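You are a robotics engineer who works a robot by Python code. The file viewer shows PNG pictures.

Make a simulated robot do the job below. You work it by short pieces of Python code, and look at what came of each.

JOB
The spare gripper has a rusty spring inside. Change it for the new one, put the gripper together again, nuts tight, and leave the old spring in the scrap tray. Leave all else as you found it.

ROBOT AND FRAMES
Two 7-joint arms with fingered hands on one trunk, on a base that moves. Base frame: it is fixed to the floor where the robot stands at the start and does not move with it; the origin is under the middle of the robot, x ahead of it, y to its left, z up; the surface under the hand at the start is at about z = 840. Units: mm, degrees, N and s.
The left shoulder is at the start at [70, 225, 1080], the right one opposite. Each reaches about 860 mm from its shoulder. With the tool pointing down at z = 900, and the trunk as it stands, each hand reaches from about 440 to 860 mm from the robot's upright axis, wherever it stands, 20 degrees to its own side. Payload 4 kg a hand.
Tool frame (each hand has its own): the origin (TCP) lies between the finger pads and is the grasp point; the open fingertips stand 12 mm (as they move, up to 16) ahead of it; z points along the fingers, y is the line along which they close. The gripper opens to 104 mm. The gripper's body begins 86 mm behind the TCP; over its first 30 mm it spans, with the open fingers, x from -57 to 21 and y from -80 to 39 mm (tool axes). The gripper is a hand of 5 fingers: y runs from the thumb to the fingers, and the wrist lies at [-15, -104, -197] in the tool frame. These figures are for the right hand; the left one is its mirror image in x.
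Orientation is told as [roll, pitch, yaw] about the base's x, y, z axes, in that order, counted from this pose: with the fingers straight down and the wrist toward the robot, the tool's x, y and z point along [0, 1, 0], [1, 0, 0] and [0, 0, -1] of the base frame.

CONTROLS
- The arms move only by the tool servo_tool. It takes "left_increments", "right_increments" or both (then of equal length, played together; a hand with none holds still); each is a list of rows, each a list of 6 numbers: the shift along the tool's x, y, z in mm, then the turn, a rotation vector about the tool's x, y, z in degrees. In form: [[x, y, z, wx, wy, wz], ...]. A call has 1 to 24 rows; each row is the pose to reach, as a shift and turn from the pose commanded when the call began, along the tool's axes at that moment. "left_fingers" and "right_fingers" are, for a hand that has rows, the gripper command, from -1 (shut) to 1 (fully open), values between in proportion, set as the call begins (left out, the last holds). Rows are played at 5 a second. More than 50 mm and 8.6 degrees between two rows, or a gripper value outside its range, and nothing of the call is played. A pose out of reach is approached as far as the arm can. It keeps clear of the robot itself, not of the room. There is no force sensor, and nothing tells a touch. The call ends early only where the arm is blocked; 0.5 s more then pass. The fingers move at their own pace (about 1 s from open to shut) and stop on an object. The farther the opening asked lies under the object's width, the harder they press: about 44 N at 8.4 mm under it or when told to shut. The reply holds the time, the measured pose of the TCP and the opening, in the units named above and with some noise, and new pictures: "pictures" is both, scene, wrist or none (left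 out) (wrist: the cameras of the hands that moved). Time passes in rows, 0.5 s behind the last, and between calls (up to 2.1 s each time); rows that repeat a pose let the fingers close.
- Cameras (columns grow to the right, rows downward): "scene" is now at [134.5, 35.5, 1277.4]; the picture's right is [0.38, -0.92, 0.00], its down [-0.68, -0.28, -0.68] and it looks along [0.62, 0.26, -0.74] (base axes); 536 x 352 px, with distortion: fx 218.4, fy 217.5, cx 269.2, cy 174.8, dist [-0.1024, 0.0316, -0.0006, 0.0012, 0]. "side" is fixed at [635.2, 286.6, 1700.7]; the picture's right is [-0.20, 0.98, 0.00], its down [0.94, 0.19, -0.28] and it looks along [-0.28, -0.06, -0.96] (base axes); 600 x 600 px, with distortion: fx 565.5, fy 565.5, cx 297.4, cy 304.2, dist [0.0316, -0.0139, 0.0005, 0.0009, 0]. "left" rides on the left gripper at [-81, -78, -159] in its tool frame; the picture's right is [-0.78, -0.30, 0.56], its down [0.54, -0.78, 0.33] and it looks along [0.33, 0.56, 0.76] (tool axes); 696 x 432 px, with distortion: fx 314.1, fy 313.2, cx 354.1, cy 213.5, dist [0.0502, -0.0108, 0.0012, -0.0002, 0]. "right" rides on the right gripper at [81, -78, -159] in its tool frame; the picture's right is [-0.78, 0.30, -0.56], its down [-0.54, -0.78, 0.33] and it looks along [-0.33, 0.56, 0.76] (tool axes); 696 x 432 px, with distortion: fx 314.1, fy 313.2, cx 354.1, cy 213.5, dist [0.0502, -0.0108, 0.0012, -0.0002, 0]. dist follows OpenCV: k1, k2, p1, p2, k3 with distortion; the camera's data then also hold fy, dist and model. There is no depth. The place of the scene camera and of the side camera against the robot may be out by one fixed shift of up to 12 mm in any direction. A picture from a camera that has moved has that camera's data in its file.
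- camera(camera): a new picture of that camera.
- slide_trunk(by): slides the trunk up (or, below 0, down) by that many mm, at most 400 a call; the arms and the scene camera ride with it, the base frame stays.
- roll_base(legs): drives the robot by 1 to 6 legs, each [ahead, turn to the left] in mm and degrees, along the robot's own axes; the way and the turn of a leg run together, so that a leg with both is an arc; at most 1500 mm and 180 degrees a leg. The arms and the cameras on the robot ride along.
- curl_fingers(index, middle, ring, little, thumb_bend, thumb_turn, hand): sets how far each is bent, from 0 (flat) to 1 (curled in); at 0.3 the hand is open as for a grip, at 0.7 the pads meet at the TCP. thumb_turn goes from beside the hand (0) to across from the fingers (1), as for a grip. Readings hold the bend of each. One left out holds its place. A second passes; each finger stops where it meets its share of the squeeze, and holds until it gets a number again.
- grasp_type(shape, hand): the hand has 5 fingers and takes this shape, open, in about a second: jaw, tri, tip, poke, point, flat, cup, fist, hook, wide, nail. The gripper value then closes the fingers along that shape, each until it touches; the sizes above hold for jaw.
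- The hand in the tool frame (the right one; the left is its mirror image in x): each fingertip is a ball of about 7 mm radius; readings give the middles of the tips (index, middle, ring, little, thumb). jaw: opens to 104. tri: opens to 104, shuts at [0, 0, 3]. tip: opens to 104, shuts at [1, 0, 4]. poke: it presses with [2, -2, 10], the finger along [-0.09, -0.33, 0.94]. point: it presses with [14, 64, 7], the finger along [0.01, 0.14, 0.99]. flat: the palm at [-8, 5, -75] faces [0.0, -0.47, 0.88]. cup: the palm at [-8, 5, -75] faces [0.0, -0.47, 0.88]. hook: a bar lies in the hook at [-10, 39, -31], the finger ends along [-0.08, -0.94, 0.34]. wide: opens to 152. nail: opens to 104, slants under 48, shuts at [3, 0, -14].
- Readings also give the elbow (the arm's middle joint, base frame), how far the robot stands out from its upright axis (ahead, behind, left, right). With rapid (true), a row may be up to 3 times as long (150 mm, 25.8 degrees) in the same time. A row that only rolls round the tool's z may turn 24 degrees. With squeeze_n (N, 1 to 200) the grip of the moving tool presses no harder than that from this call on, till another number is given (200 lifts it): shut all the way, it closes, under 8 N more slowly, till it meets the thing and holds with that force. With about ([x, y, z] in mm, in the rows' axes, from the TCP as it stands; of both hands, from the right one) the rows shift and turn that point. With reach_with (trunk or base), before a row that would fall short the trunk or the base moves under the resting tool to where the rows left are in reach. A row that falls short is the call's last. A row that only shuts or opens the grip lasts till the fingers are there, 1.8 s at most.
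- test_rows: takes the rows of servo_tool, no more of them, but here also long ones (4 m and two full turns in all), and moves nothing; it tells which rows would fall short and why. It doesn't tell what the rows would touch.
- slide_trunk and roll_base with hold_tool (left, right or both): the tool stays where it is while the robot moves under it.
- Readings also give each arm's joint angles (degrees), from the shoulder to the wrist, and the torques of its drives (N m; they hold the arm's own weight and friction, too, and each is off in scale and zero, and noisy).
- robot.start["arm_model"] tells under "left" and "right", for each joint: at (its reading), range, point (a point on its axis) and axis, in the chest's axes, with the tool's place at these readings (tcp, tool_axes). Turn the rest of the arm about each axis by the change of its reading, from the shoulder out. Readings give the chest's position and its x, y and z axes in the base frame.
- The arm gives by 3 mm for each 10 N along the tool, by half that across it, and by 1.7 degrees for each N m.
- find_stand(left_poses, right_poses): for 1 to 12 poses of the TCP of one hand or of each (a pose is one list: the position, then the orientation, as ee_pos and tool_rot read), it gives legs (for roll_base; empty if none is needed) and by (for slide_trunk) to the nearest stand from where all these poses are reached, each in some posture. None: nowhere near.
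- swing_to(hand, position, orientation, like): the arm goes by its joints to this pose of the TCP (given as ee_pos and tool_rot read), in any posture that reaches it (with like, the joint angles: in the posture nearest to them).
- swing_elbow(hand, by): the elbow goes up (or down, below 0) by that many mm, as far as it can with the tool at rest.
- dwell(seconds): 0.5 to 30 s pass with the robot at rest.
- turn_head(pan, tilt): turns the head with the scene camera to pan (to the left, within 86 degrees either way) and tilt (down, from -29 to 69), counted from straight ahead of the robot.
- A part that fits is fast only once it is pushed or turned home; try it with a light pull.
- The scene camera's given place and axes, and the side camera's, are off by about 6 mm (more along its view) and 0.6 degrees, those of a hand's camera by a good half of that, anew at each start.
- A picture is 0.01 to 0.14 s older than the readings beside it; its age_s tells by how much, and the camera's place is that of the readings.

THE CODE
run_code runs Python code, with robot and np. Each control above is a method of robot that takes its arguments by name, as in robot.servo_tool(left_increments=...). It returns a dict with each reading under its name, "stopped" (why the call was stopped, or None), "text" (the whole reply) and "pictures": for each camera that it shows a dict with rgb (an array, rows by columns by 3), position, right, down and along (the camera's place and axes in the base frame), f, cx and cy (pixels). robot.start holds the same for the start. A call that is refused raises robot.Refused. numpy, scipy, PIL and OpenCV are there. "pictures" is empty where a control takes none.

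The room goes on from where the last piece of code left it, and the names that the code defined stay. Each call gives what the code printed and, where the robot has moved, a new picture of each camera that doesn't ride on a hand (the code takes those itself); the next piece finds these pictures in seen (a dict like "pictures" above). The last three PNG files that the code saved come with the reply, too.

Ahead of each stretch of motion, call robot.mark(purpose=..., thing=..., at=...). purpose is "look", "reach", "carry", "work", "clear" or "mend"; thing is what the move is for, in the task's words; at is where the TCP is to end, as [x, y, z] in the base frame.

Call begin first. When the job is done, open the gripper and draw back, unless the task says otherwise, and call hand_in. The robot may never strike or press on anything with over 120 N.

Request:
begin()

```text
The code runs in /workdir/runs/start0.
time_s: 0.0
left_ee_pos: [392.6, 494.9, 1122.9]
left_tool_rot: [0.0, 0.0, 0.0]
left_grip_width: 103.3
left_shape: jaw
left_bend: [0.3, 0.3, 0.3, 0.3, 0.3, 0.97]
left_fingertips: [[-6.0, 57.8, 3.3], [10.8, 58.9, 3.6], [28.5, 59.4, 0.3], [42.7, 57.0, -18.9], [-0.4, -58.4, 1.0]]
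left_joint angles: [9.3, 89.2, 38.9, 102.6, 91.8, -101.1, 12.3]
left_joint torques: [4.37, 14.61, 6.89, 0.23, -0.19, 0.86, 0.14]
left_elbow: [81.3, 555.7, 1088.2]
right_ee_pos: [572.3, 6.7, 1073.6]
right_tool_rot: [0.0, 0.0, 0.0]
right_grip_width: 103.5
right_shape: jaw
right_bend: [0.3, 0.3, 0.3, 0.3, 0.3, 0.97]
right_fingertips: [[6.1, 58.4, 3.8], [-11.4, 58.5, 4.0], [-28.0, 59.4, 0.1], [-43.2, 56.8, -18.9], [0.5, -59.0, 2.4]]
right_joint angles: [103.1, 13.9, -73.1, 87.0, -114.0, 98.7, -112.2]
right_joint torques: [15.93, -0.48, 5.83, -1.96, -0.92, -0.24, 0.42]
right_elbow: [385.2, -285.5, 1158.3]
trunk travel left (down, up): [-575.0, 365.0]
robot x, y, heading: [2.7, -2.2, -0.1]
stands out: [649.0, 270.0, 613.0, 356.0]
chest position: [0.1, 0.0, 1080.3]
chest axes: [[1.0, 0.0, -0.0002], [0.0, 1.0, -0.0002], [0.0002, 0.0002, 1.0]]
head pan, tilt: [22.6, 47.4]
at 0 s; pictures: scene, side
```

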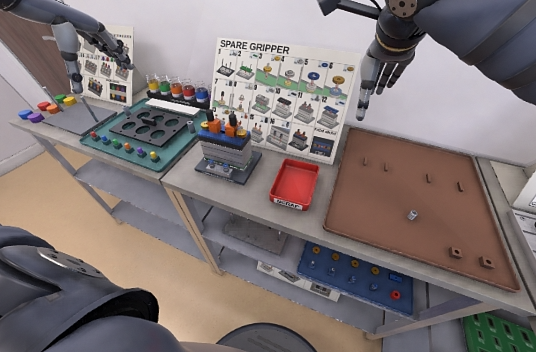

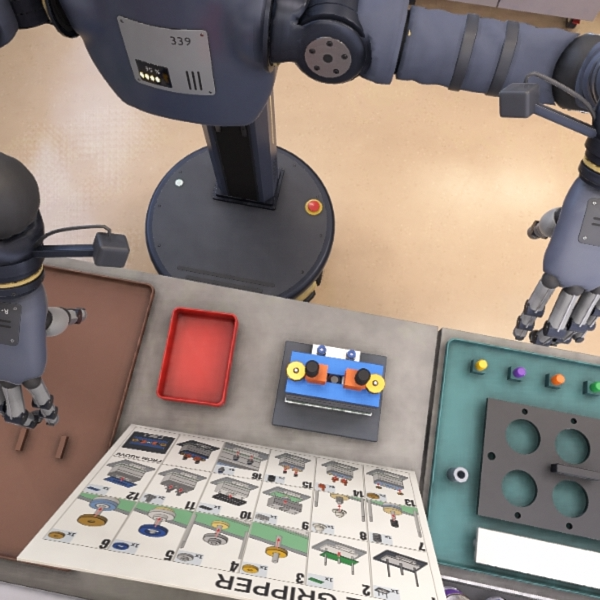

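```python
from PIL import Image
import cv2, os
print(os.getcwd())
print(robot.start.keys())
P = robot.start['pictures']
for k,v in P.items():
    print(k, {a:b for a,b in v.items() if a!='rgb'})
def save(img,name,crop=None,s=1):
    a = img
    if crop: a = a[crop[1]:crop[3],crop[0]:crop[2]]
    a = cv2.resize(a,None,fx=s,fy=s,interpolation=cv2.INTER_CUBIC)
    Image.fromarray(a).save(name)
save(P['scene']['rgb'],'a.png',(180,20,380,220),5)
save(np.ascontiguousarray(P['side']['rgb'][::-1,::-1]),'b.png',(130,0,600,300),3)
r=robot.camera(camera='right'); l=robot.camera(camera='left')
Image.fromarray(np.vstack([r['pictures']['right']['rgb'],l['pictures']['left']['rgb']])).save('c.png')
print(robot.start['arm_model'])
```

```text
/workdir/runs/start0
dict_keys(['stopped', 'text', 'time_s', 'left_ee_pos', 'left_tool_rot', 'left_grip_width', 'left_shape', 'left_bend', 'left_fingertips', 'left_joint angles', 'left_joint torques', 'left_elbow', 'right_ee_pos', 'right_tool_rot', 'right_grip_width', 'right_shape', 'right_bend', 'right_fingertips', 'right_joint angles', 'right_joint torques', 'right_elbow', 'trunk travel left (down, up)', 'robot x, y, heading', 'stands out', 'chest position', 'chest axes', 'head pan, tilt', 'pictures', 'arm_model'])
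scene {'position': array([ 134.5,   35.5, 1277.4]), 'right': array([ 3.848e-01, -9.230e-01,  1.000e-04]), 'down': array([-0.6793, -0.2833, -0.6769]), 'along': array([ 0.6249,  0.2604, -0.736 ]), 'f': 218.4, 'cx': 269.2, 'cy': 174.8, 'fy': 217.5, 'dist': array([-0.1024,  0.0316, -0.0006,  0.0012,  0.    ]), 'model': 'radial', 'age_s': 0.036}
right {'position': array([ 494.1,   87.4, 1232.1]), 'right': array([ 0.2971, -0.7759,  0.5565]), 'down': array([-0.776 , -0.5359, -0.3327]), 'along': array([ 0.5563, -0.333 , -0.7614]), 'f': 314.1, 'cx': 354.1, 'cy': 213.5, 'fy': 313.2, 'dist': array([ 0.0502, -0.0108,  0.0012, -0.0002,  0.    ]), 'model': 'radial', 'age_s': 0.037}
left {'position': array([ 314.6,  414.7, 1281.3]), 'right': array([-0.2969, -0.7754, -0.5573]), 'down': array([-0.7761,  0.536 , -0.3323]), 'along': array([ 0.5564,  0.3338, -0.7609]), 'f': 314.1, 'cx': 354.1, 'cy': 213.5, 'fy': 313.2, 'dist': array([ 0.0502, -0.0108,  0.0012, -0.0002,  0.    ]), 'model': 'radial', 'age_s': 0.04}
side {'position': array([ 635.2,  286.6, 1700.7]), 'right': array([-0.1954,  0.9807,  0.    ]), 'down': array([ 0.9401,  0.1873, -0.285 ]), 'along': array([-0.2795, -0.0557, -0.9585]), 'f': 565.5, 'cx': 297.4, 'cy': 304.2, 'fy': 565.5, 'dist': array([ 0.0316, -0.0139,  0.0005,  0.0009,  0.    ]), 'model': 'radial', 'age_s': 0.096}
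{'left': {'at': [9.31, 89.2, 38.94, 102.57, 91.81, -101.12, 12.28], 'range': [[-66.0, 170.0], [-23.0, 147.0], [-147.0, 147.0], [2.0, 144.0], [-164.0, 164.0], [-115.0, 115.0], [-172.0, 172.0]], 'point': [[69.8, 154.8, 0.1], [69.8, 224.8, 0.1], [70.1, 323.8, -1.2], [83.9, 554.9, 10.5], [151.3, 553.7, 86.1], [288.1, 509.6, 240.2], [321.2, 509.6, 196.3]], 'axis': [[0.0, -1.0, -0.0002], [0.9868, 0.0, 0.162], [-0.0023, -0.9999, 0.0136], [0.7461, -0.0108, -0.6657], [-0.6493, 0.2092, -0.7312], [-0.1706, -0.977, -0.1279], [-0.6019, 0.0006, 0.7985]], 'slides': [False, False, False, False, False, False, False], 'tcp': [392.6, 494.5, 43.0], 'tool_axes': [[0.0008, 1.0, -0.0001], [1.0, -0.0008, 0.0002], [0.0002, -0.0001, -1.0]]}, 'right': {'at': [103.11, 13.92, -73.14, 86.99, -113.96, 98.69, -112.24], 'range': [[-66.0, 170.0], [-23.0, 147.0], [-147.0, 147.0], [2.0, 144.0], [-164.0, 164.0], [-115.0, 115.0], [-172.0, 172.0]], 'point': [[69.8, -155.2, 0.0], [69.8, -225.2, 0.0], [163.4, -249.1, 21.8], [384.9, -286.1, 79.4], [424.3, -201.1, 117.8], [468.1, -8.2, 190.8], [501.2, -8.2, 146.8]], 'axis': [[0.0, -1.0, -0.0002], [0.227, 0.0002, -0.9739], [0.9453, -0.2407, 0.2203], [-0.2852, -0.2818, 0.9161], [0.2077, 0.9149, 0.3461], [-0.7392, 0.3786, -0.5571], [0.6019, 0.0002, -0.7986]], 'slides': [False, False, False, False, False, False, False], 'tcp': [572.5, 6.8, -6.5], 'tool_axes': [[-0.0001, 1.0, 0.0002], [1.0, 0.0001, 0.0001], [0.0001, 0.0002, -1.0]]}}
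at 0 s; pictures: a.png, b.png, c.png
```

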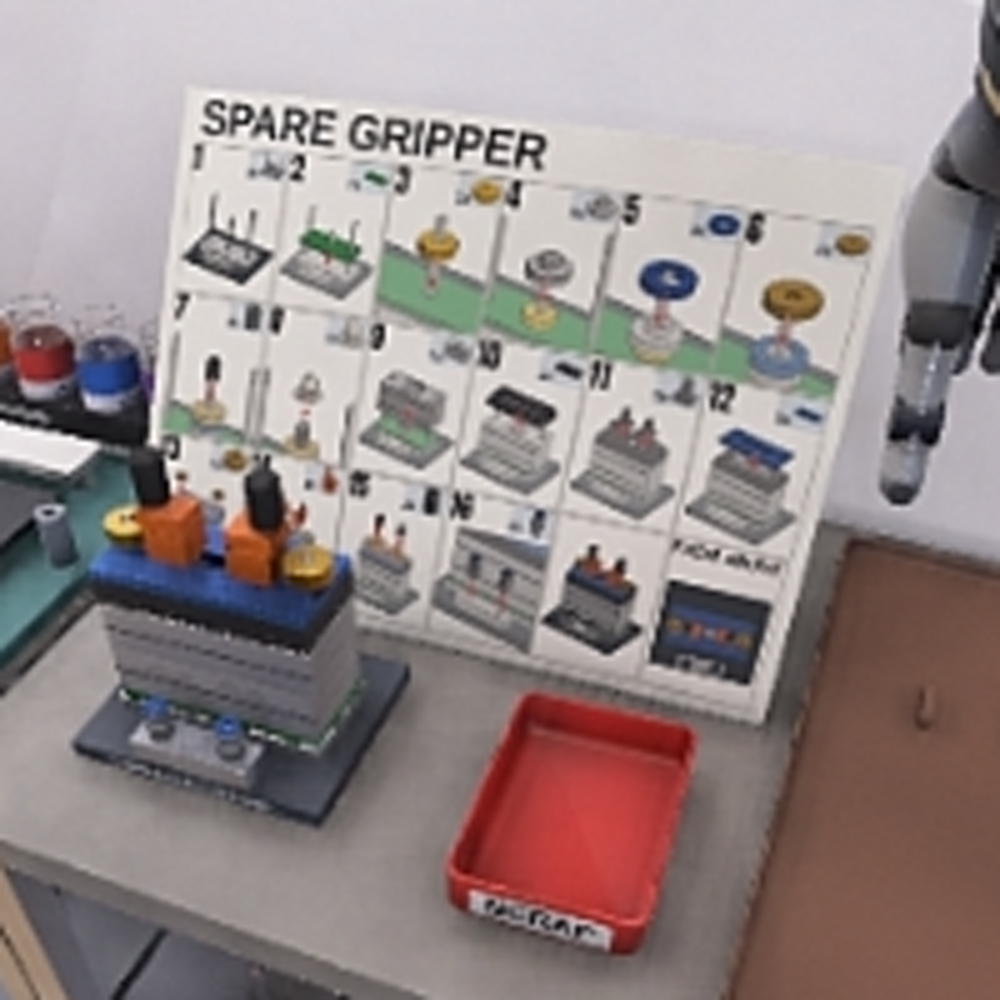

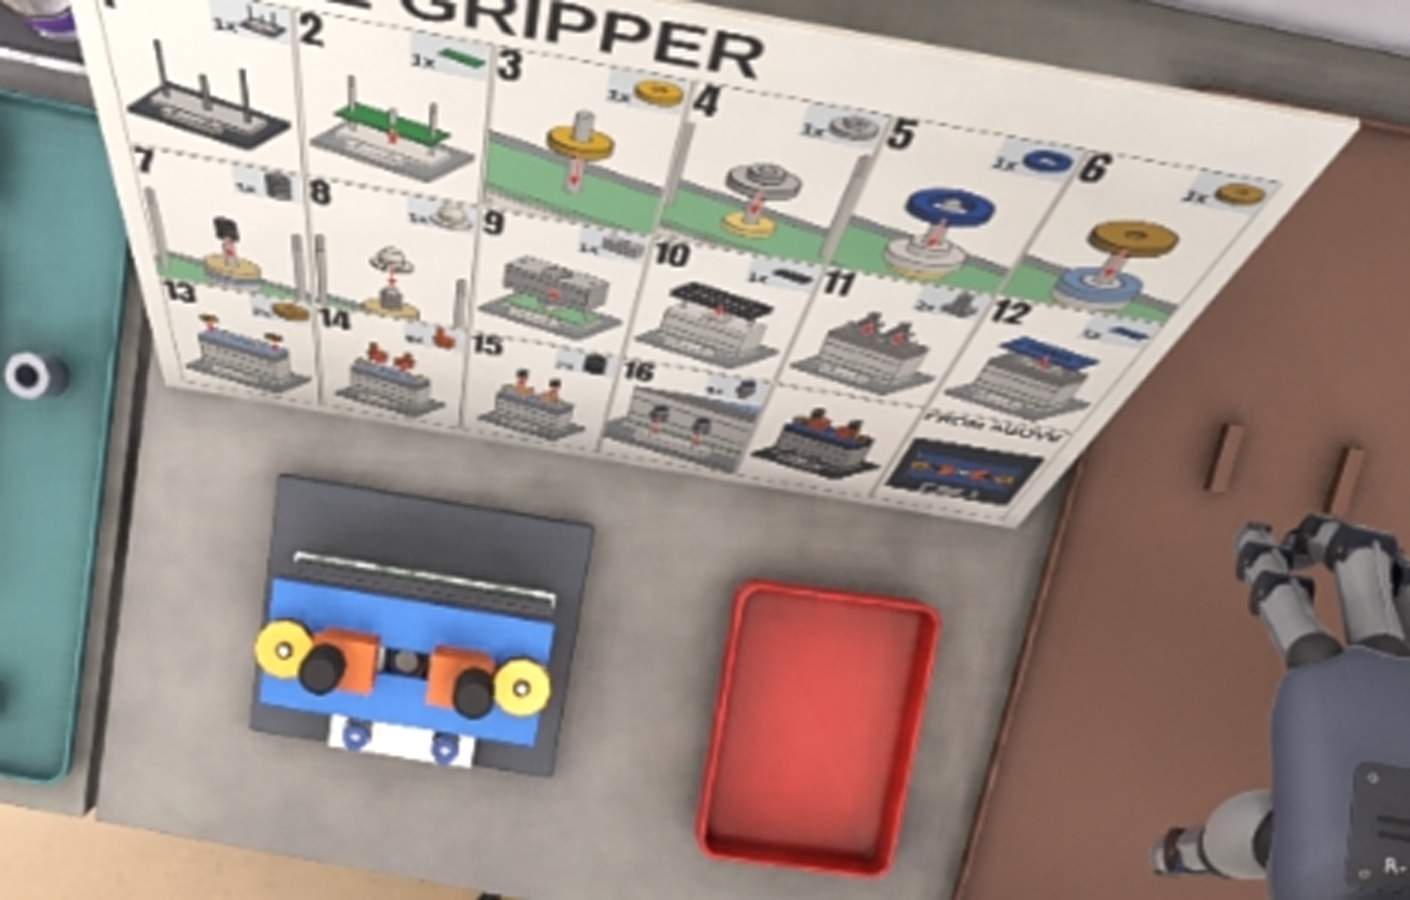

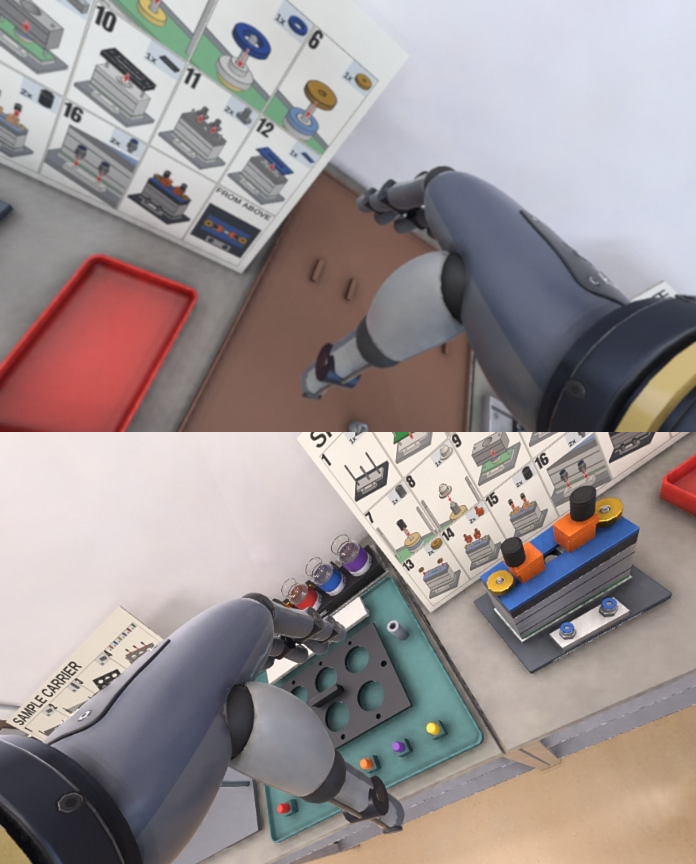

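```python
def avg(cam,n=6):
    ims=[];last=None
    for i in range(n):
        p=robot.camera(camera=cam)['pictures'][cam]; ims.append(p['rgb'].astype(np.float32)); last=p
    d=dict(last); d['rgb']=np.clip(np.mean(ims,0)+.5,0,255).astype(np.uint8); return d
S0=avg('side');C0=avg('scene');L0=avg('left');R0=avg('right')
save(L0['rgb'],'a.png',(400,20,696,260),5)
save(R0['rgb'],'b.png',(0,0,400,280),4)
save(C0['rgb'],'c.png',(310,110,536,310),6)
```

```text
at 0 s; pictures: a.png, b.png, c.png
```

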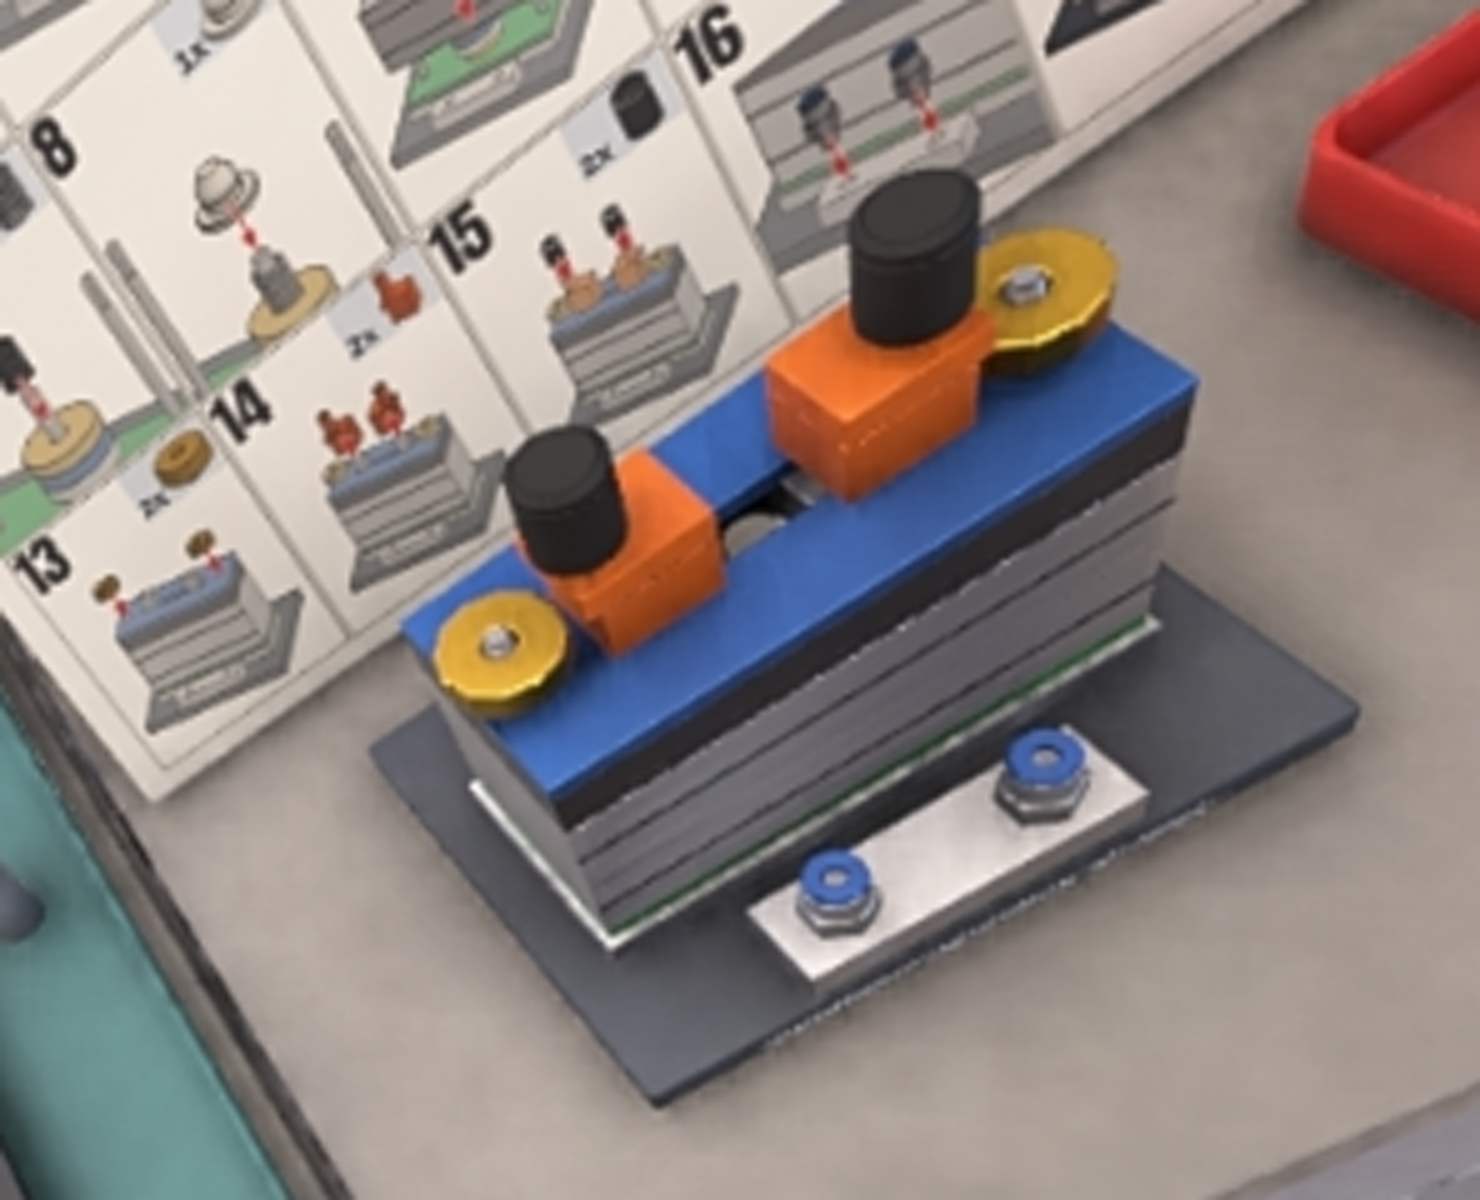

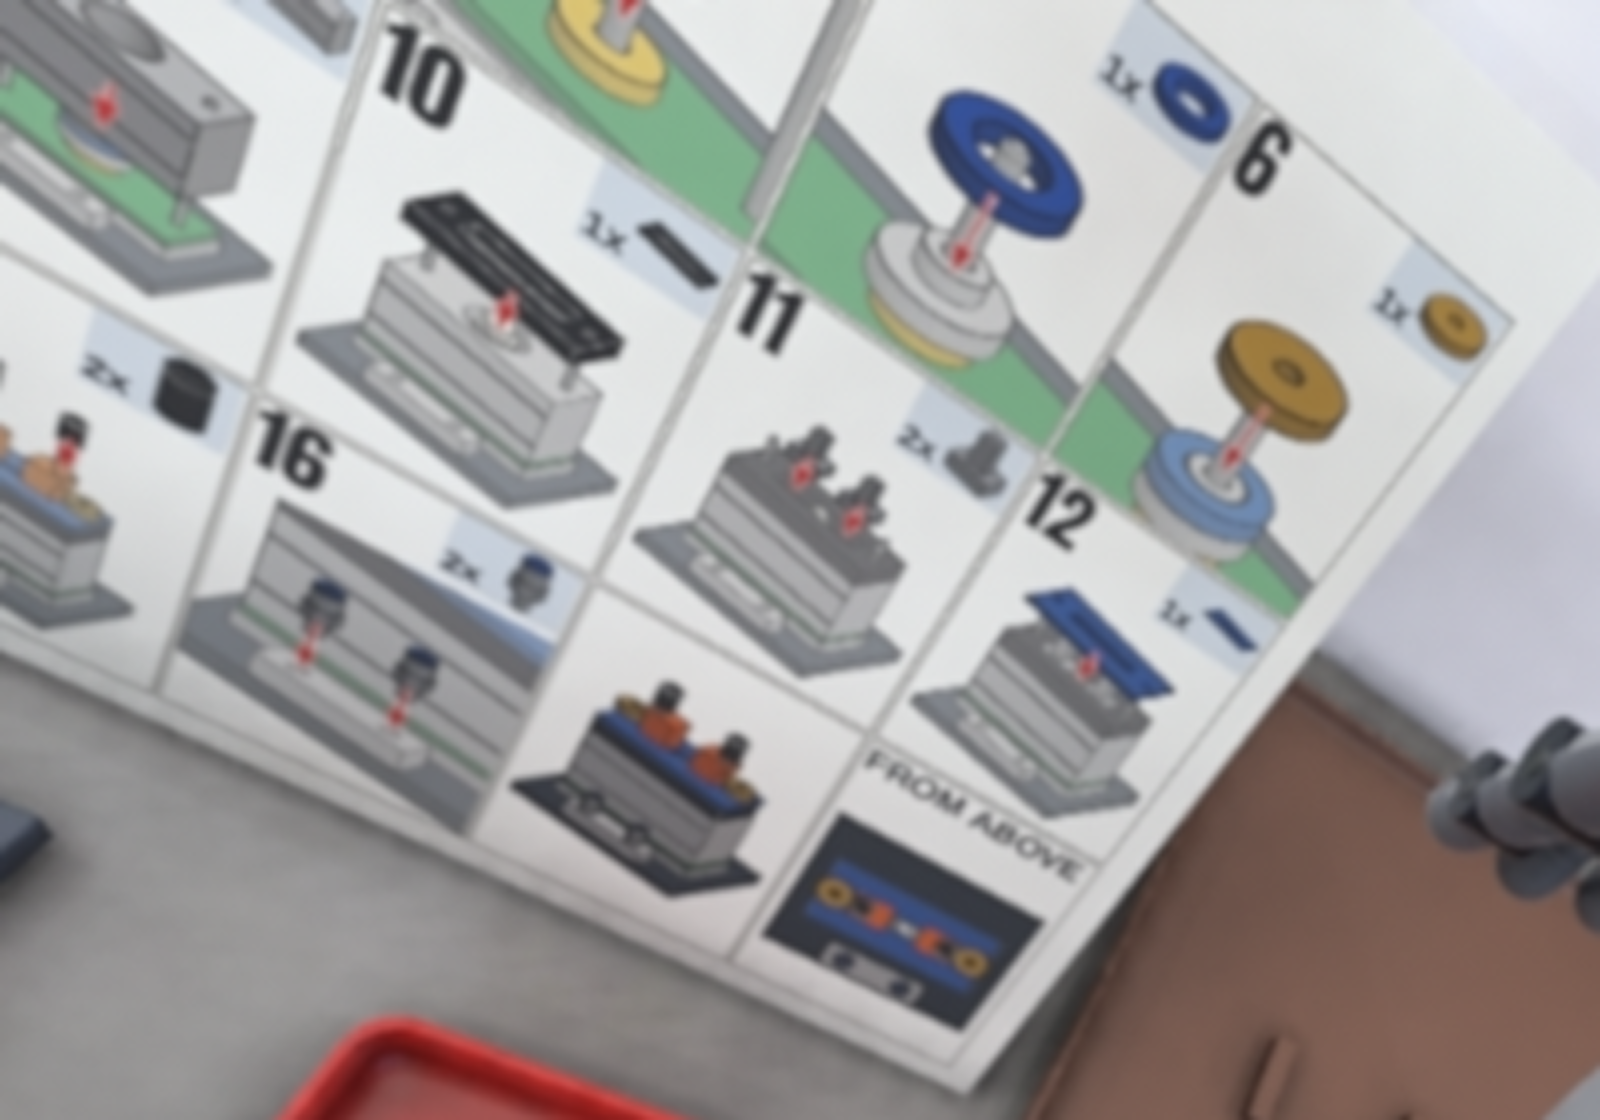

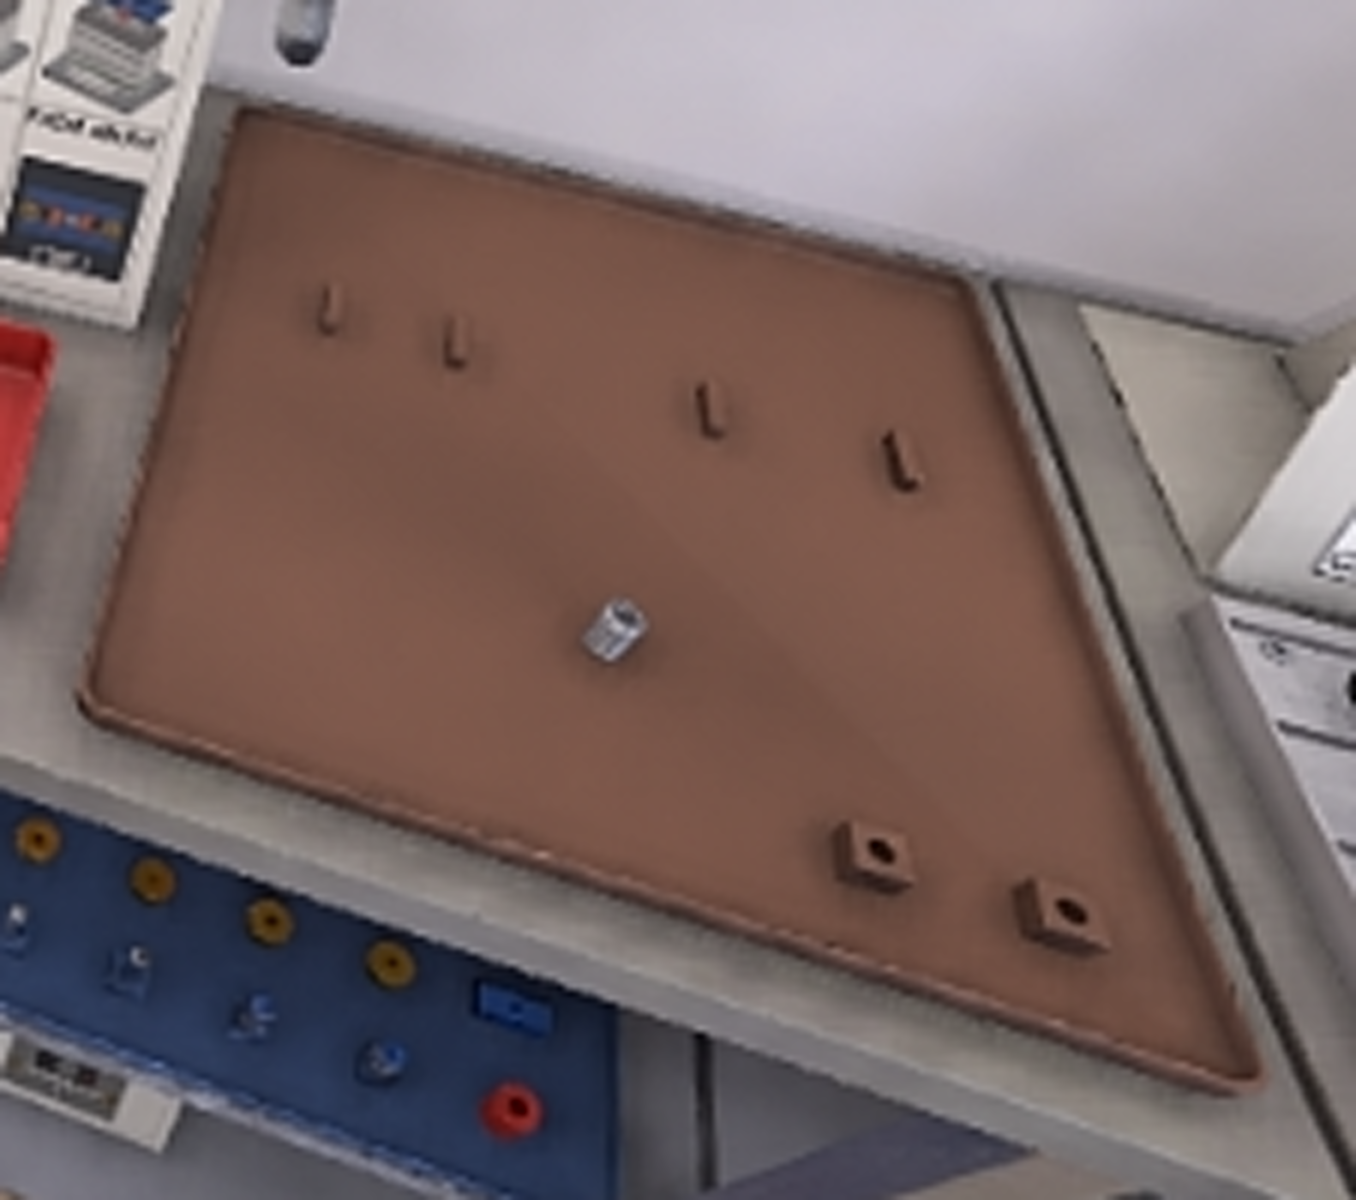

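```python
from scipy.spatial.transform import Rotation as Rot
from scipy.optimize import least_squares
np.set_printoptions(precision=2,suppress=True,linewidth=160)
def camK(c): return np.array([[c['f'],0,c['cx']],[0,c.get('fy',c['f']),c['cy']],[0,0,1.]])
def camR(c): return np.array([c['right'],c['down'],c['along']],float)
def proj(c,X):
    X=np.atleast_2d(np.array(X,float)); Y=(X-c['position'])@camR(c).T
    x=Y[:,0]/Y[:,2];y=Y[:,1]/Y[:,2];k1,k2,p1,p2,k3=c['dist'];r2=x*x+y*y
    f=1+k1*r2+k2*r2*r2+k3*r2**3
    xd=x*f+2*p1*x*y+p2*(r2+2*x*x); yd=y*f+p1*(r2+2*y*y)+2*p2*x*y
    return np.c_[xd*c['f']+c['cx'],yd*c['fy']+c['cy']]
def ray(c,uv):
    n=cv2.undistortPointsIter(np.array([[uv]],float),camK(c),np.array(c['dist']),None,None,(3,50,1e-9))[0,0]
    d=camR(c).T@np.array([n[0],n[1],1]); return d/np.linalg.norm(d)
def onz(c,uv,z):
    d=ray(c,uv); return c['position']+d*(z-c['position'][2])/d[2]
def tri(obs):
    A=np.zeros((3,3));b=np.zeros(3)
    for c,uv in obs:
        d=ray(c,uv);M=np.eye(3)-np.outer(d,d);A+=M;b+=M@c['position']
    X=np.linalg.solve(A,b)
    return X,[float(np.round(np.linalg.norm(proj(c,X)[0]-uv),2)) for c,uv in obs]
from PIL import ImageDraw
def zoom(c,name,crop,s,pts=None,lines=None,grid=10):
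    x0,y0,x1,y1=[int(round(v)) for v in crop]
    img=c['rgb']; H,W=img.shape[:2]
    M=np.array([[s,0,-(x0-.5)*s-.5],[0,s,-(y0-.5)*s-.5]],float)
    a=cv2.warpAffine(img,M,(int((x1-x0)*s),int((y1-y0)*s)),flags=cv2.INTER_CUBIC)
    im=Image.fromarray(a);d=ImageDraw.Draw(im)
    f=lambda p:((p[0]-x0+.5)*s-.5,(p[1]-y0+.5)*s-.5)
    if grid:
        for u in range((x0//grid+1)*grid,x1,grid):
            X=f((u,0))[0]; d.line([(X,0),(X,8)],fill=(255,255,0)); d.text((X+2,8),str(u),fill=(255,0,255))
        for v in range((y0//grid+1)*grid,y1,grid):
            Y=f((0,v))[1]; d.line([(0,Y),(8,Y)],fill=(255,255,0)); d.text((10,Y-5),str(v),fill=(255,0,255))
    if pts is not None:
        for p in proj(c,pts):
            X,Y=f(p); d.line([(X-4,Y),(X+4,Y)],fill=(0,255,0)); d.line([(X,Y-4),(X,Y+4)],fill=(0,255,0))
    if lines is not None:
        for L in lines:
            q=[f(p) for p in proj(c,L)]; d.line(q,fill=(0,255,0),width=1)
    if name: im.save(name)
    return im
def unz(crop,s,p): return np.array([(p[0]+.5)/s+crop[0]-.5,(p[1]+.5)/s+crop[1]-.5])
zoom(S0,'a.png',(265,330,400,450),10)
zoom(C0,'b.png',(185,100,275,195),12)
```

```text
at 0 s; pictures: a.png, b.png
```

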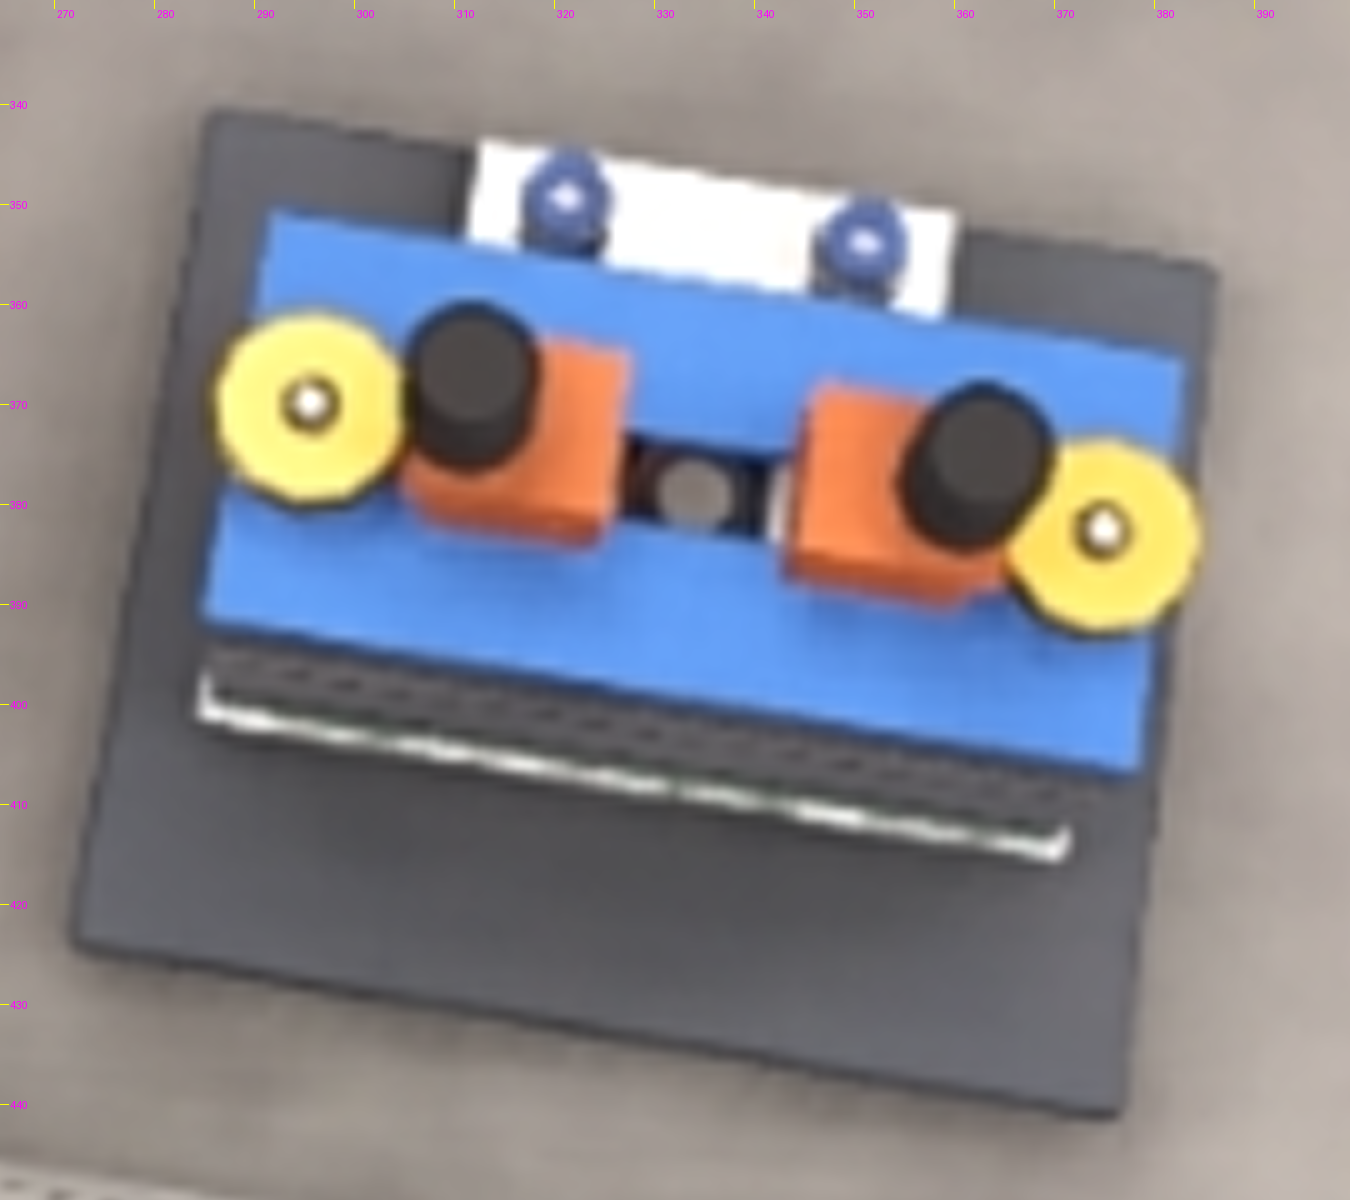

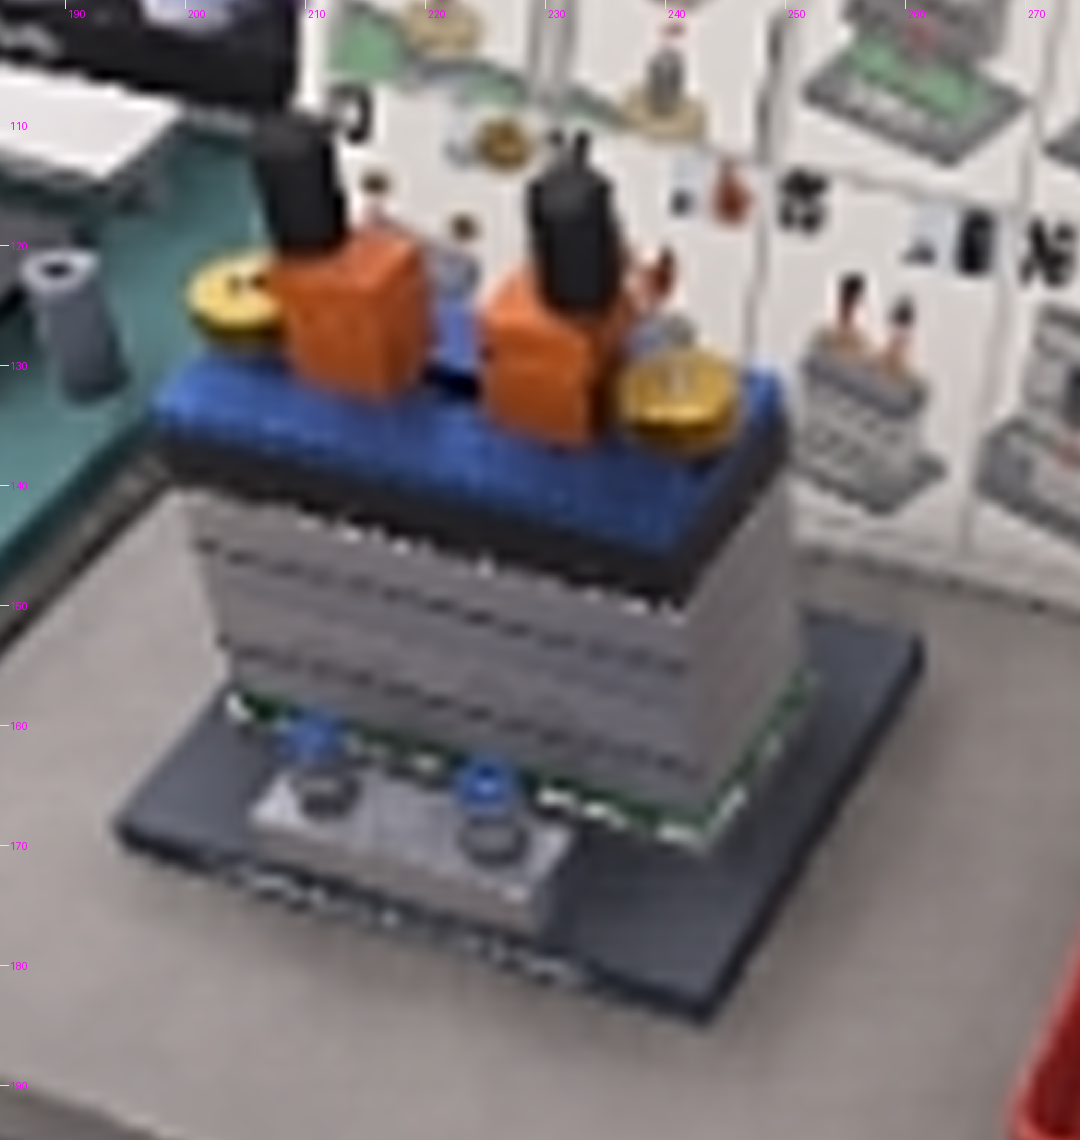

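```python
cs=(265,330,400,450); cc=(185,100,275,195); cl=(400,20,696,260)
us=lambda p:unz(cs,10,p); uc=lambda p:unz(cc,12,p); ul=lambda p:unz(cl,5,p)
F={
'studL':[(S0,us((1104,530))),(L0,ul((497,637)))],
'studR':[(S0,us((311,402))),(L0,ul((1025,282)))],
'capL':[(S0,us((986,442))),(L0,ul((558,465)))],
'capR':[(S0,us((472,362))),(L0,ul((915,213)))],
'blueFL':[(S0,us((1185,360))),(L0,ul((551,792))),(C0,uc((155,408)))],
'blueFR':[(S0,us((270,210))),(L0,ul((1197,378))),(C0,uc((680,548)))],
'blueBL':[(S0,us((1140,770))),(L0,ul((401,625)))],
'blueBR':[(S0,us((200,615))),(C0,uc((778,375)))],
'baseFL':[(S0,us((1220,265))),(L0,ul((655,1095))),(C0,uc((112,822)))],
'baseFR':[(S0,us((210,108))),(L0,ul((1360,708))),(C0,uc((708,1008)))],
'baseBL':[(S0,us((1122,1112))),(L0,ul((368,748)))],
'baseBR':[(S0,us((68,942))),(C0,uc((925,635)))],
'fitL':[(S0,us((864,243))),(L0,ul((835,877))),(C0,uc((312,735)))],
'fitR':[(S0,us((566,197))),(L0,ul((1046,757))),(C0,uc((487,783)))],
'whiteFL':[(S0,us((958,212))),(L0,ul((815,980))),(C0,uc((250,812)))],
'whiteFR':[(S0,us((480,138))),(L0,ul((1147,793))),(C0,uc((522,900)))],
'orR_inF':[(S0,us((632,350))),(L0,ul((845,420)))],
'orR_inB':[(S0,us((608,518))),(L0,ul((765,358)))],
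'orL_inF':[(S0,us((820,380))),(L0,ul((715,510)))],
'orL_inB':[(S0,us((795,548))),(L0,ul((645,448)))],
}
for k,o in F.items():
    X,e=tri(o); print(k,X,e)
```

```text
studL [506.93 367.04 968.  ] [3.07, 4.31]
studR [510.99 262.42 965.36] [2.87, 5.62]
capL [ 506.29  346.82 1007.99] [3.17, 4.97]
capR [ 509.11  282.65 1006.19] [3.09, 6.08]
blueFL [478.73 375.99 946.89] [2.78, 4.42, 0.57]
blueFR [483.04 251.2  945.14] [2.94, 6.63, 1.16]
blueBL [533.98 378.19 951.42] [2.95, 3.71]
blueBR [535.38 252.88 949.19] [2.75, 1.45]
baseFL [442.6  390.37 848.95] [2.55, 3.9, 0.45]
baseFR [448.18 235.27 846.92] [3.21, 5.51, 1.14]
baseBL [569.73 395.12 853.56] [3.0, 3.19]
baseBR [573.37 238.63 849.84] [2.46, 1.24]
fitL [457.17 335.49 883.57] [3.12, 4.53, 0.63]
fitR [458.8  291.43 883.61] [3.12, 4.57, 0.76]
whiteFL [445.45 349.24 864.65] [2.81, 3.97, 0.44]
whiteFR [447.79 277.95 863.84] [3.62, 5.02, 1.33]
orR_inF [498.42 302.26 979.3 ] [2.91, 5.26]
orR_inB [520.18 303.05 979.06] [2.82, 4.74]
orL_inF [497.32 326.77 979.24] [2.93, 4.88]
orL_inB [518.95 327.26 978.14] [2.84, 4.41]
at 0 s; pictures: none, as the robot has not moved
```

```python
import time
ct=(310,110,536,310); ut=lambda p:unz(ct,6,p)
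for k,p in dict(trayBL=(240,112),trayBR=(968,278),trayFR=(1262,1085),trayFL=(85,705),rib1a=(335,288),rib1b=(328,325),rib2a=(460,318),rib2b=(457,358),rib3a=(710,383),rib3b=(716,428),rib4a=(900,432),rib4b=(912,480),spring_bot=(604,648),sock1=(880,852),sock2=(1072,912)).items():
    print(k,onz(C0,ut(p),850 if 'spring' not in k else 844))
ca=(180,20,380,220); ua=lambda p:unz(ca,5,p)
sb=lambda p:np.array([599,599])-unz((130,0,600,300),3,p)
for k,o in dict(postTR=[(C0,ua((908,165))),(S0,sb((1358,122)))],postBR=[(C0,ua((765,720))),(S0,sb((1018,525)))],
   redBL=[(C0,ua((528,695))),(S0,sb((742,582)))],redBR=[(C0,ua((695,730))),(S0,sb((938,607)))],redFL=[(C0,ua((450,868))),(S0,sb((700,855)))],redFR=[(C0,ua((645,925))),(S0,sb((888,875)))]).items():
    print(k,tri(o))
print('postBL',onz(S0,sb((168,388)),842))
AM=robot.start['arm_model']
def fk(hand,q,full=False):
    m=AM[hand]; T=np.eye(4); pts=[]
    for i in range(7):
        a=np.array(m['axis'][i]);a=a/np.linalg.norm(a);p=np.array(m['point'][i])
        pts.append(T[:3,:3]@p+T[:3,3])
        Rm=Rot.from_rotvec(a*np.radians(q[i]-m['at'][i])).as_matrix()
        M=np.eye(4);M[:3,:3]=Rm;M[:3,3]=p-Rm@p;T=T@M
    pos=T[:3,:3]@np.array(m['tcp'])+T[:3,3]; Rm=T[:3,:3]@np.array(m['tool_axes']).T
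    return (pos,Rm,pts) if full else (pos,Rm)
R0m=np.array([[0,1,0],[1,0,0],[0,0,-1.]]).T
def RPY(r,p,y): return Rot.from_euler('xyz',[r,p,y],degrees=True).as_matrix()@R0m
def toRPY(Rm): return Rot.from_matrix(Rm@R0m.T).as_euler('xyz',degrees=True)
def ik(hand,pos,Rm,q0,chest=np.array([0,0,1080.3]),margin=4):
    rg=np.array(AM[hand]['range']);lo=rg[:,0]+margin;hi=rg[:,1]-margin
    q0=np.clip(q0,lo+.01,hi-.01)
    def f(q):
        p,Q=fk(hand,q)
        return np.r_[p+chest-pos,200*Rot.from_matrix(Q@Rm.T).as_rotvec(),0.003*(q-q0)]
    s=least_squares(f,q0,bounds=(lo,hi),max_nfev=60)
    return s.x,np.linalg.norm(s.fun[:6])
for hand in ['left','right']:
    for name,pos in dict(nutL=(507,367,957),nutR=(511,262,957),tray1=(470,-50,860),tray2=(620,-80,860),spr=(490,-170,860),tray3=(470,-300,860)).items():
        ok=[]
        for sgn in (1,-1):
            q=np.array(AM[hand]['at'])
            for y in range(0,181,15):
                q,e=ik(hand,np.array(pos),RPY(0,0,sgn*y),q)
                if e<1: ok.append(sgn*y)
        print(hand,name,sorted(set(ok)))
```

```text
trayBL [800.05  18.58 850.  ]
trayBR [ 812.79 -362.36  850.  ]
trayFR [ 403.96 -363.01  850.  ]
trayFL [398.72  15.72 850.  ]
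rib1a [669.05 -46.63 850.  ]
rib1b [640.78 -46.08 850.  ]
rib2a [ 671.54 -106.37  850.  ]
rib2b [ 642.27 -106.05  850.  ]
rib3a [ 673.28 -222.08  850.  ]
rib3b [ 643.07 -222.29  850.  ]
rib4a [ 674.87 -306.16  850.  ]
rib4b [ 644.29 -306.12  850.  ]
spring_bot [ 503.15 -172.14  844.  ]
sock1 [ 444.58 -263.53  850.  ]
sock2 [ 445.12 -323.93  850.  ]
postTR (array([ 763.7 ,   41.5 , 1101.44]), [2.34, 6.17])
postBR (array([614.8 ,  34.4 , 844.05]), [1.65, 3.23])
redBL (array([562.86, 162.44, 861.62]), [1.13, 2.15])
redBR (array([569.74,  67.82, 864.49]), [1.8, 3.33])
redFL (array([426.26, 152.77, 871.92]), [1.31, 2.01])
redFR (array([433.52,  57.7 , 868.04]), [2.2, 3.3])
postBL [598.1  450.66 842.  ]
left nutL [-165, -150, -135, -120, -105, -90, -75, -60, -45, -30, -15, 0, 15, 30, 45, 60, 75, 90, 105, 120, 135]
left nutR [-135, -120, -105, -90, -75, -60, -45, -30, -15, 0, 15, 30, 45, 60, 75]
left tray1 []
left tray2 []
left spr []
left tray3 []
right nutL []
right nutR [30, 45, 60]
right tray1 [-180, -165, -150, -135, -120, -105, -90, -75, -60, -45, -30, -15, 0, 15, 30, 45, 60]
right tray2 [-120, -105, -90, -75, -60, -45, -30, -15, 0, 15, 30]
right spr [-180, -165, -150, -135, -120, -105, -90, -75, -60, -45, -30, -15, 0, 15, 30, 45]
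right tray3 [-180, -165, -150, -135, -120, -105, -90, -75, -60, -45, -30, -15, 0, 15, 30]
at 0 s; pictures: none, as the robot has not moved
```

```python
def Rz(a): return Rot.from_euler('z',a,degrees=True).as_matrix()
def yawrange(hand,pos,head,bx=0,by=0,dz=0,step=15):
    p=Rz(-head)@(np.array(pos,float)-[bx,by,0]); ok=[]
    ch=np.array([0,0,1080.3+dz])
    q0=np.array(AM['right']['at']) if hand=='right' else np.array([60,30,60,90,100,-90,80.])
    q0,e=ik(hand,p,RPY(0,0,0),q0,ch)
    for sgn in (1,-1):
        q=q0.copy()
        for y in range(0,200,step):
            q,e=ik(hand,p,RPY(0,0,sgn*y),q,ch)
            if e<1: ok.append(sgn*y+head)
            elif ok and y>60: break
    return (min(ok),max(ok),len(set(ok))) if ok else None
T=dict(nutL=(507,367,957),nutR=(511,262,957),mid=(509,314,900),midup=(509,314,1050),tray1=(450,-30,852),tray2=(540,-30,852),spr=(503,-172,860),scrap=(500,110,870))
for head,bx,by,dz in [(20,0,0,0),(30,0,0,0),(30,0,0,80),(40,0,0,0),(30,52,30,0)]:
    print('head',head,bx,by,dz)
    for k,p in T.items():
        print('  ',k,'R',yawrange('right',p,head,bx,by,dz),'L',yawrange('left',p,head,bx,by,dz) if k[:3] in('nut','mid') else '')
```

```text
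head 20 0 0 0
   nutL R (5, 65, 5) L (-115, 140, 18)
   nutR R (-40, 65, 8) L (-130, 140, 19)
   mid R (-25, 65, 7) L (-145, 155, 21)
   midup R (-10, 65, 6) L (-115, 125, 17)
   tray1 R (-175, 65, 14) L 
   tray2 R (-175, 50, 16) L 
   spr R (-175, 95, 18) L 
   scrap R (-175, 65, 17) L 
head 30 0 0 0
   nutL R (-30, 75, 8) L (-90, 135, 16)
   nutR R (-75, 75, 11) L (-105, 120, 16)
   mid R (-60, 75, 10) L (-105, 135, 17)
   midup R (-45, 75, 9) L (-90, 105, 14)
   tray1 R (-165, -45, 9) L 
   tray2 R (-165, 60, 16) L 
   spr R (30, 105, 6) L 
   scrap R (-165, 75, 17) L 
head 30 0 0 80
   nutL R (-30, 75, 8) L (-90, 135, 16)
   nutR R (-90, 75, 12) L (-120, 120, 17)
   mid R (-60, 75, 10) L (-105, 135, 17)
   midup R (-45, 75, 9) L (-105, 120, 16)
   tray1 R (-165, 75, 12) L 
   tray2 R (-165, 60, 16) L 
   spr R (-165, 120, 17) L 
   scrap R (-165, 75, 17) L 
head 40 0 0 0
   nutL R (-50, 70, 9) L (-65, 100, 12)
   nutR R (-95, 85, 13) L (-80, 85, 12)
   mid R (-80, 85, 12) L (-80, 100, 13)
   midup R (-50, 70, 9) L (-65, 85, 11)
   tray1 R (85, 115, 3) L 
   tray2 R (-155, 115, 16) L 
   spr R (40, 115, 6) L 
   scrap R (-155, 70, 16) L 
head 30 52 30 0
   nutL R (-45, 75, 9) L (-135, 150, 20)
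   nutR R (-165, 75, 17) L (-150, 135, 20)
   mid R (-90, 90, 13) L (-165, 150, 22)
   midup R (-60, 75, 10) L (-120, 120, 17)
   tray1 R (-165, -75, 7) L 
   tray2 R (-165, 105, 14) L 
   spr R (60, 90, 3) L 
   scrap R (-165, 75, 17) L
at 0 s; pictures: none, as the robot has not moved
```

```python
ST={}
def upd(r):
    ST.update({k:v for k,v in r.items() if k!='pictures'}); return r
def show(h=None):
    for hand in ([h] if h else ['left','right']):
        print(hand,'pos',ST[hand+'_ee_pos'],'rot',ST[hand+'_tool_rot'],'w',ST[hand+'_grip_width'],ST[hand+'_shape'],'q',ST[hand+'_joint angles'])
    print('t',ST['time_s'],'stopped',ST.get('stopped'))
robot.mark(purpose='reach',thing='spare gripper',at=[492,292,1154])
upd(robot.slide_trunk(by=80))
r=upd(robot.roll_base(legs=[[0,30]]))
r=upd(robot.turn_head(pan=-8,tilt=45))
print(r['text'])
S1=avg('side');C1=avg('scene');L1=avg('left');R1=avg('right')
Image.fromarray(np.vstack([R1['rgb'],L1['rgb']])).save('a.png')
```

```text
time_s: 4.9
left_ee_pos: [94.4, 626.0, 1201.7]
left_tool_rot: [0.0, 0.0, 29.7]
left_grip_width: 103.7
left_shape: jaw
left_bend: [0.3, 0.3, 0.3, 0.3, 0.3, 0.97]
left_fingertips: [[-6.0, 57.8, 3.3], [10.8, 58.9, 3.6], [28.5, 59.4, 0.3], [42.7, 57.0, -18.9], [-0.4, -58.4, 1.0]]
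left_joint angles: [8.8, 88.8, 39.4, 102.8, 91.5, -101.2, 12.3]
left_joint torques: [4.83, 14.57, 6.75, 0.47, -0.17, 0.85, 0.14]
left_elbow: [-201.7, 521.7, 1171.1]
right_ee_pos: [493.2, 291.3, 1153.1]
right_tool_rot: [0.0, -0.1, 29.9]
right_grip_width: 103.5
right_shape: jaw
right_bend: [0.3, 0.3, 0.3, 0.3, 0.3, 0.97]
right_fingertips: [[6.1, 58.4, 3.8], [-11.4, 58.5, 4.0], [-28.0, 59.4, 0.1], [-43.2, 56.8, -18.9], [0.5, -59.0, 2.4]]
right_joint angles: [102.8, 13.9, -73.1, 87.2, -114.2, 98.7, -112.1]
right_joint torques: [16.5, -0.85, 5.56, -1.92, -0.81, -0.28, 0.47]
right_elbow: [477.5, -55.8, 1238.5]
trunk travel left (down, up): [-657.0, 283.0]
robot x, y, heading: [-2.0, -3.0, 29.8]
stands out: [649.0, 270.0, 613.0, 356.0]
chest position: [-1.0, 0.9, 1162.7]
chest axes: [[0.8672, 0.498, -0.0001], [-0.498, 0.8672, -0.0003], [0.0, 0.0003, 1.0]]
head pan, tilt: [-8.1, 44.9]
at 5 s; pictures: scene, side, a.png
```

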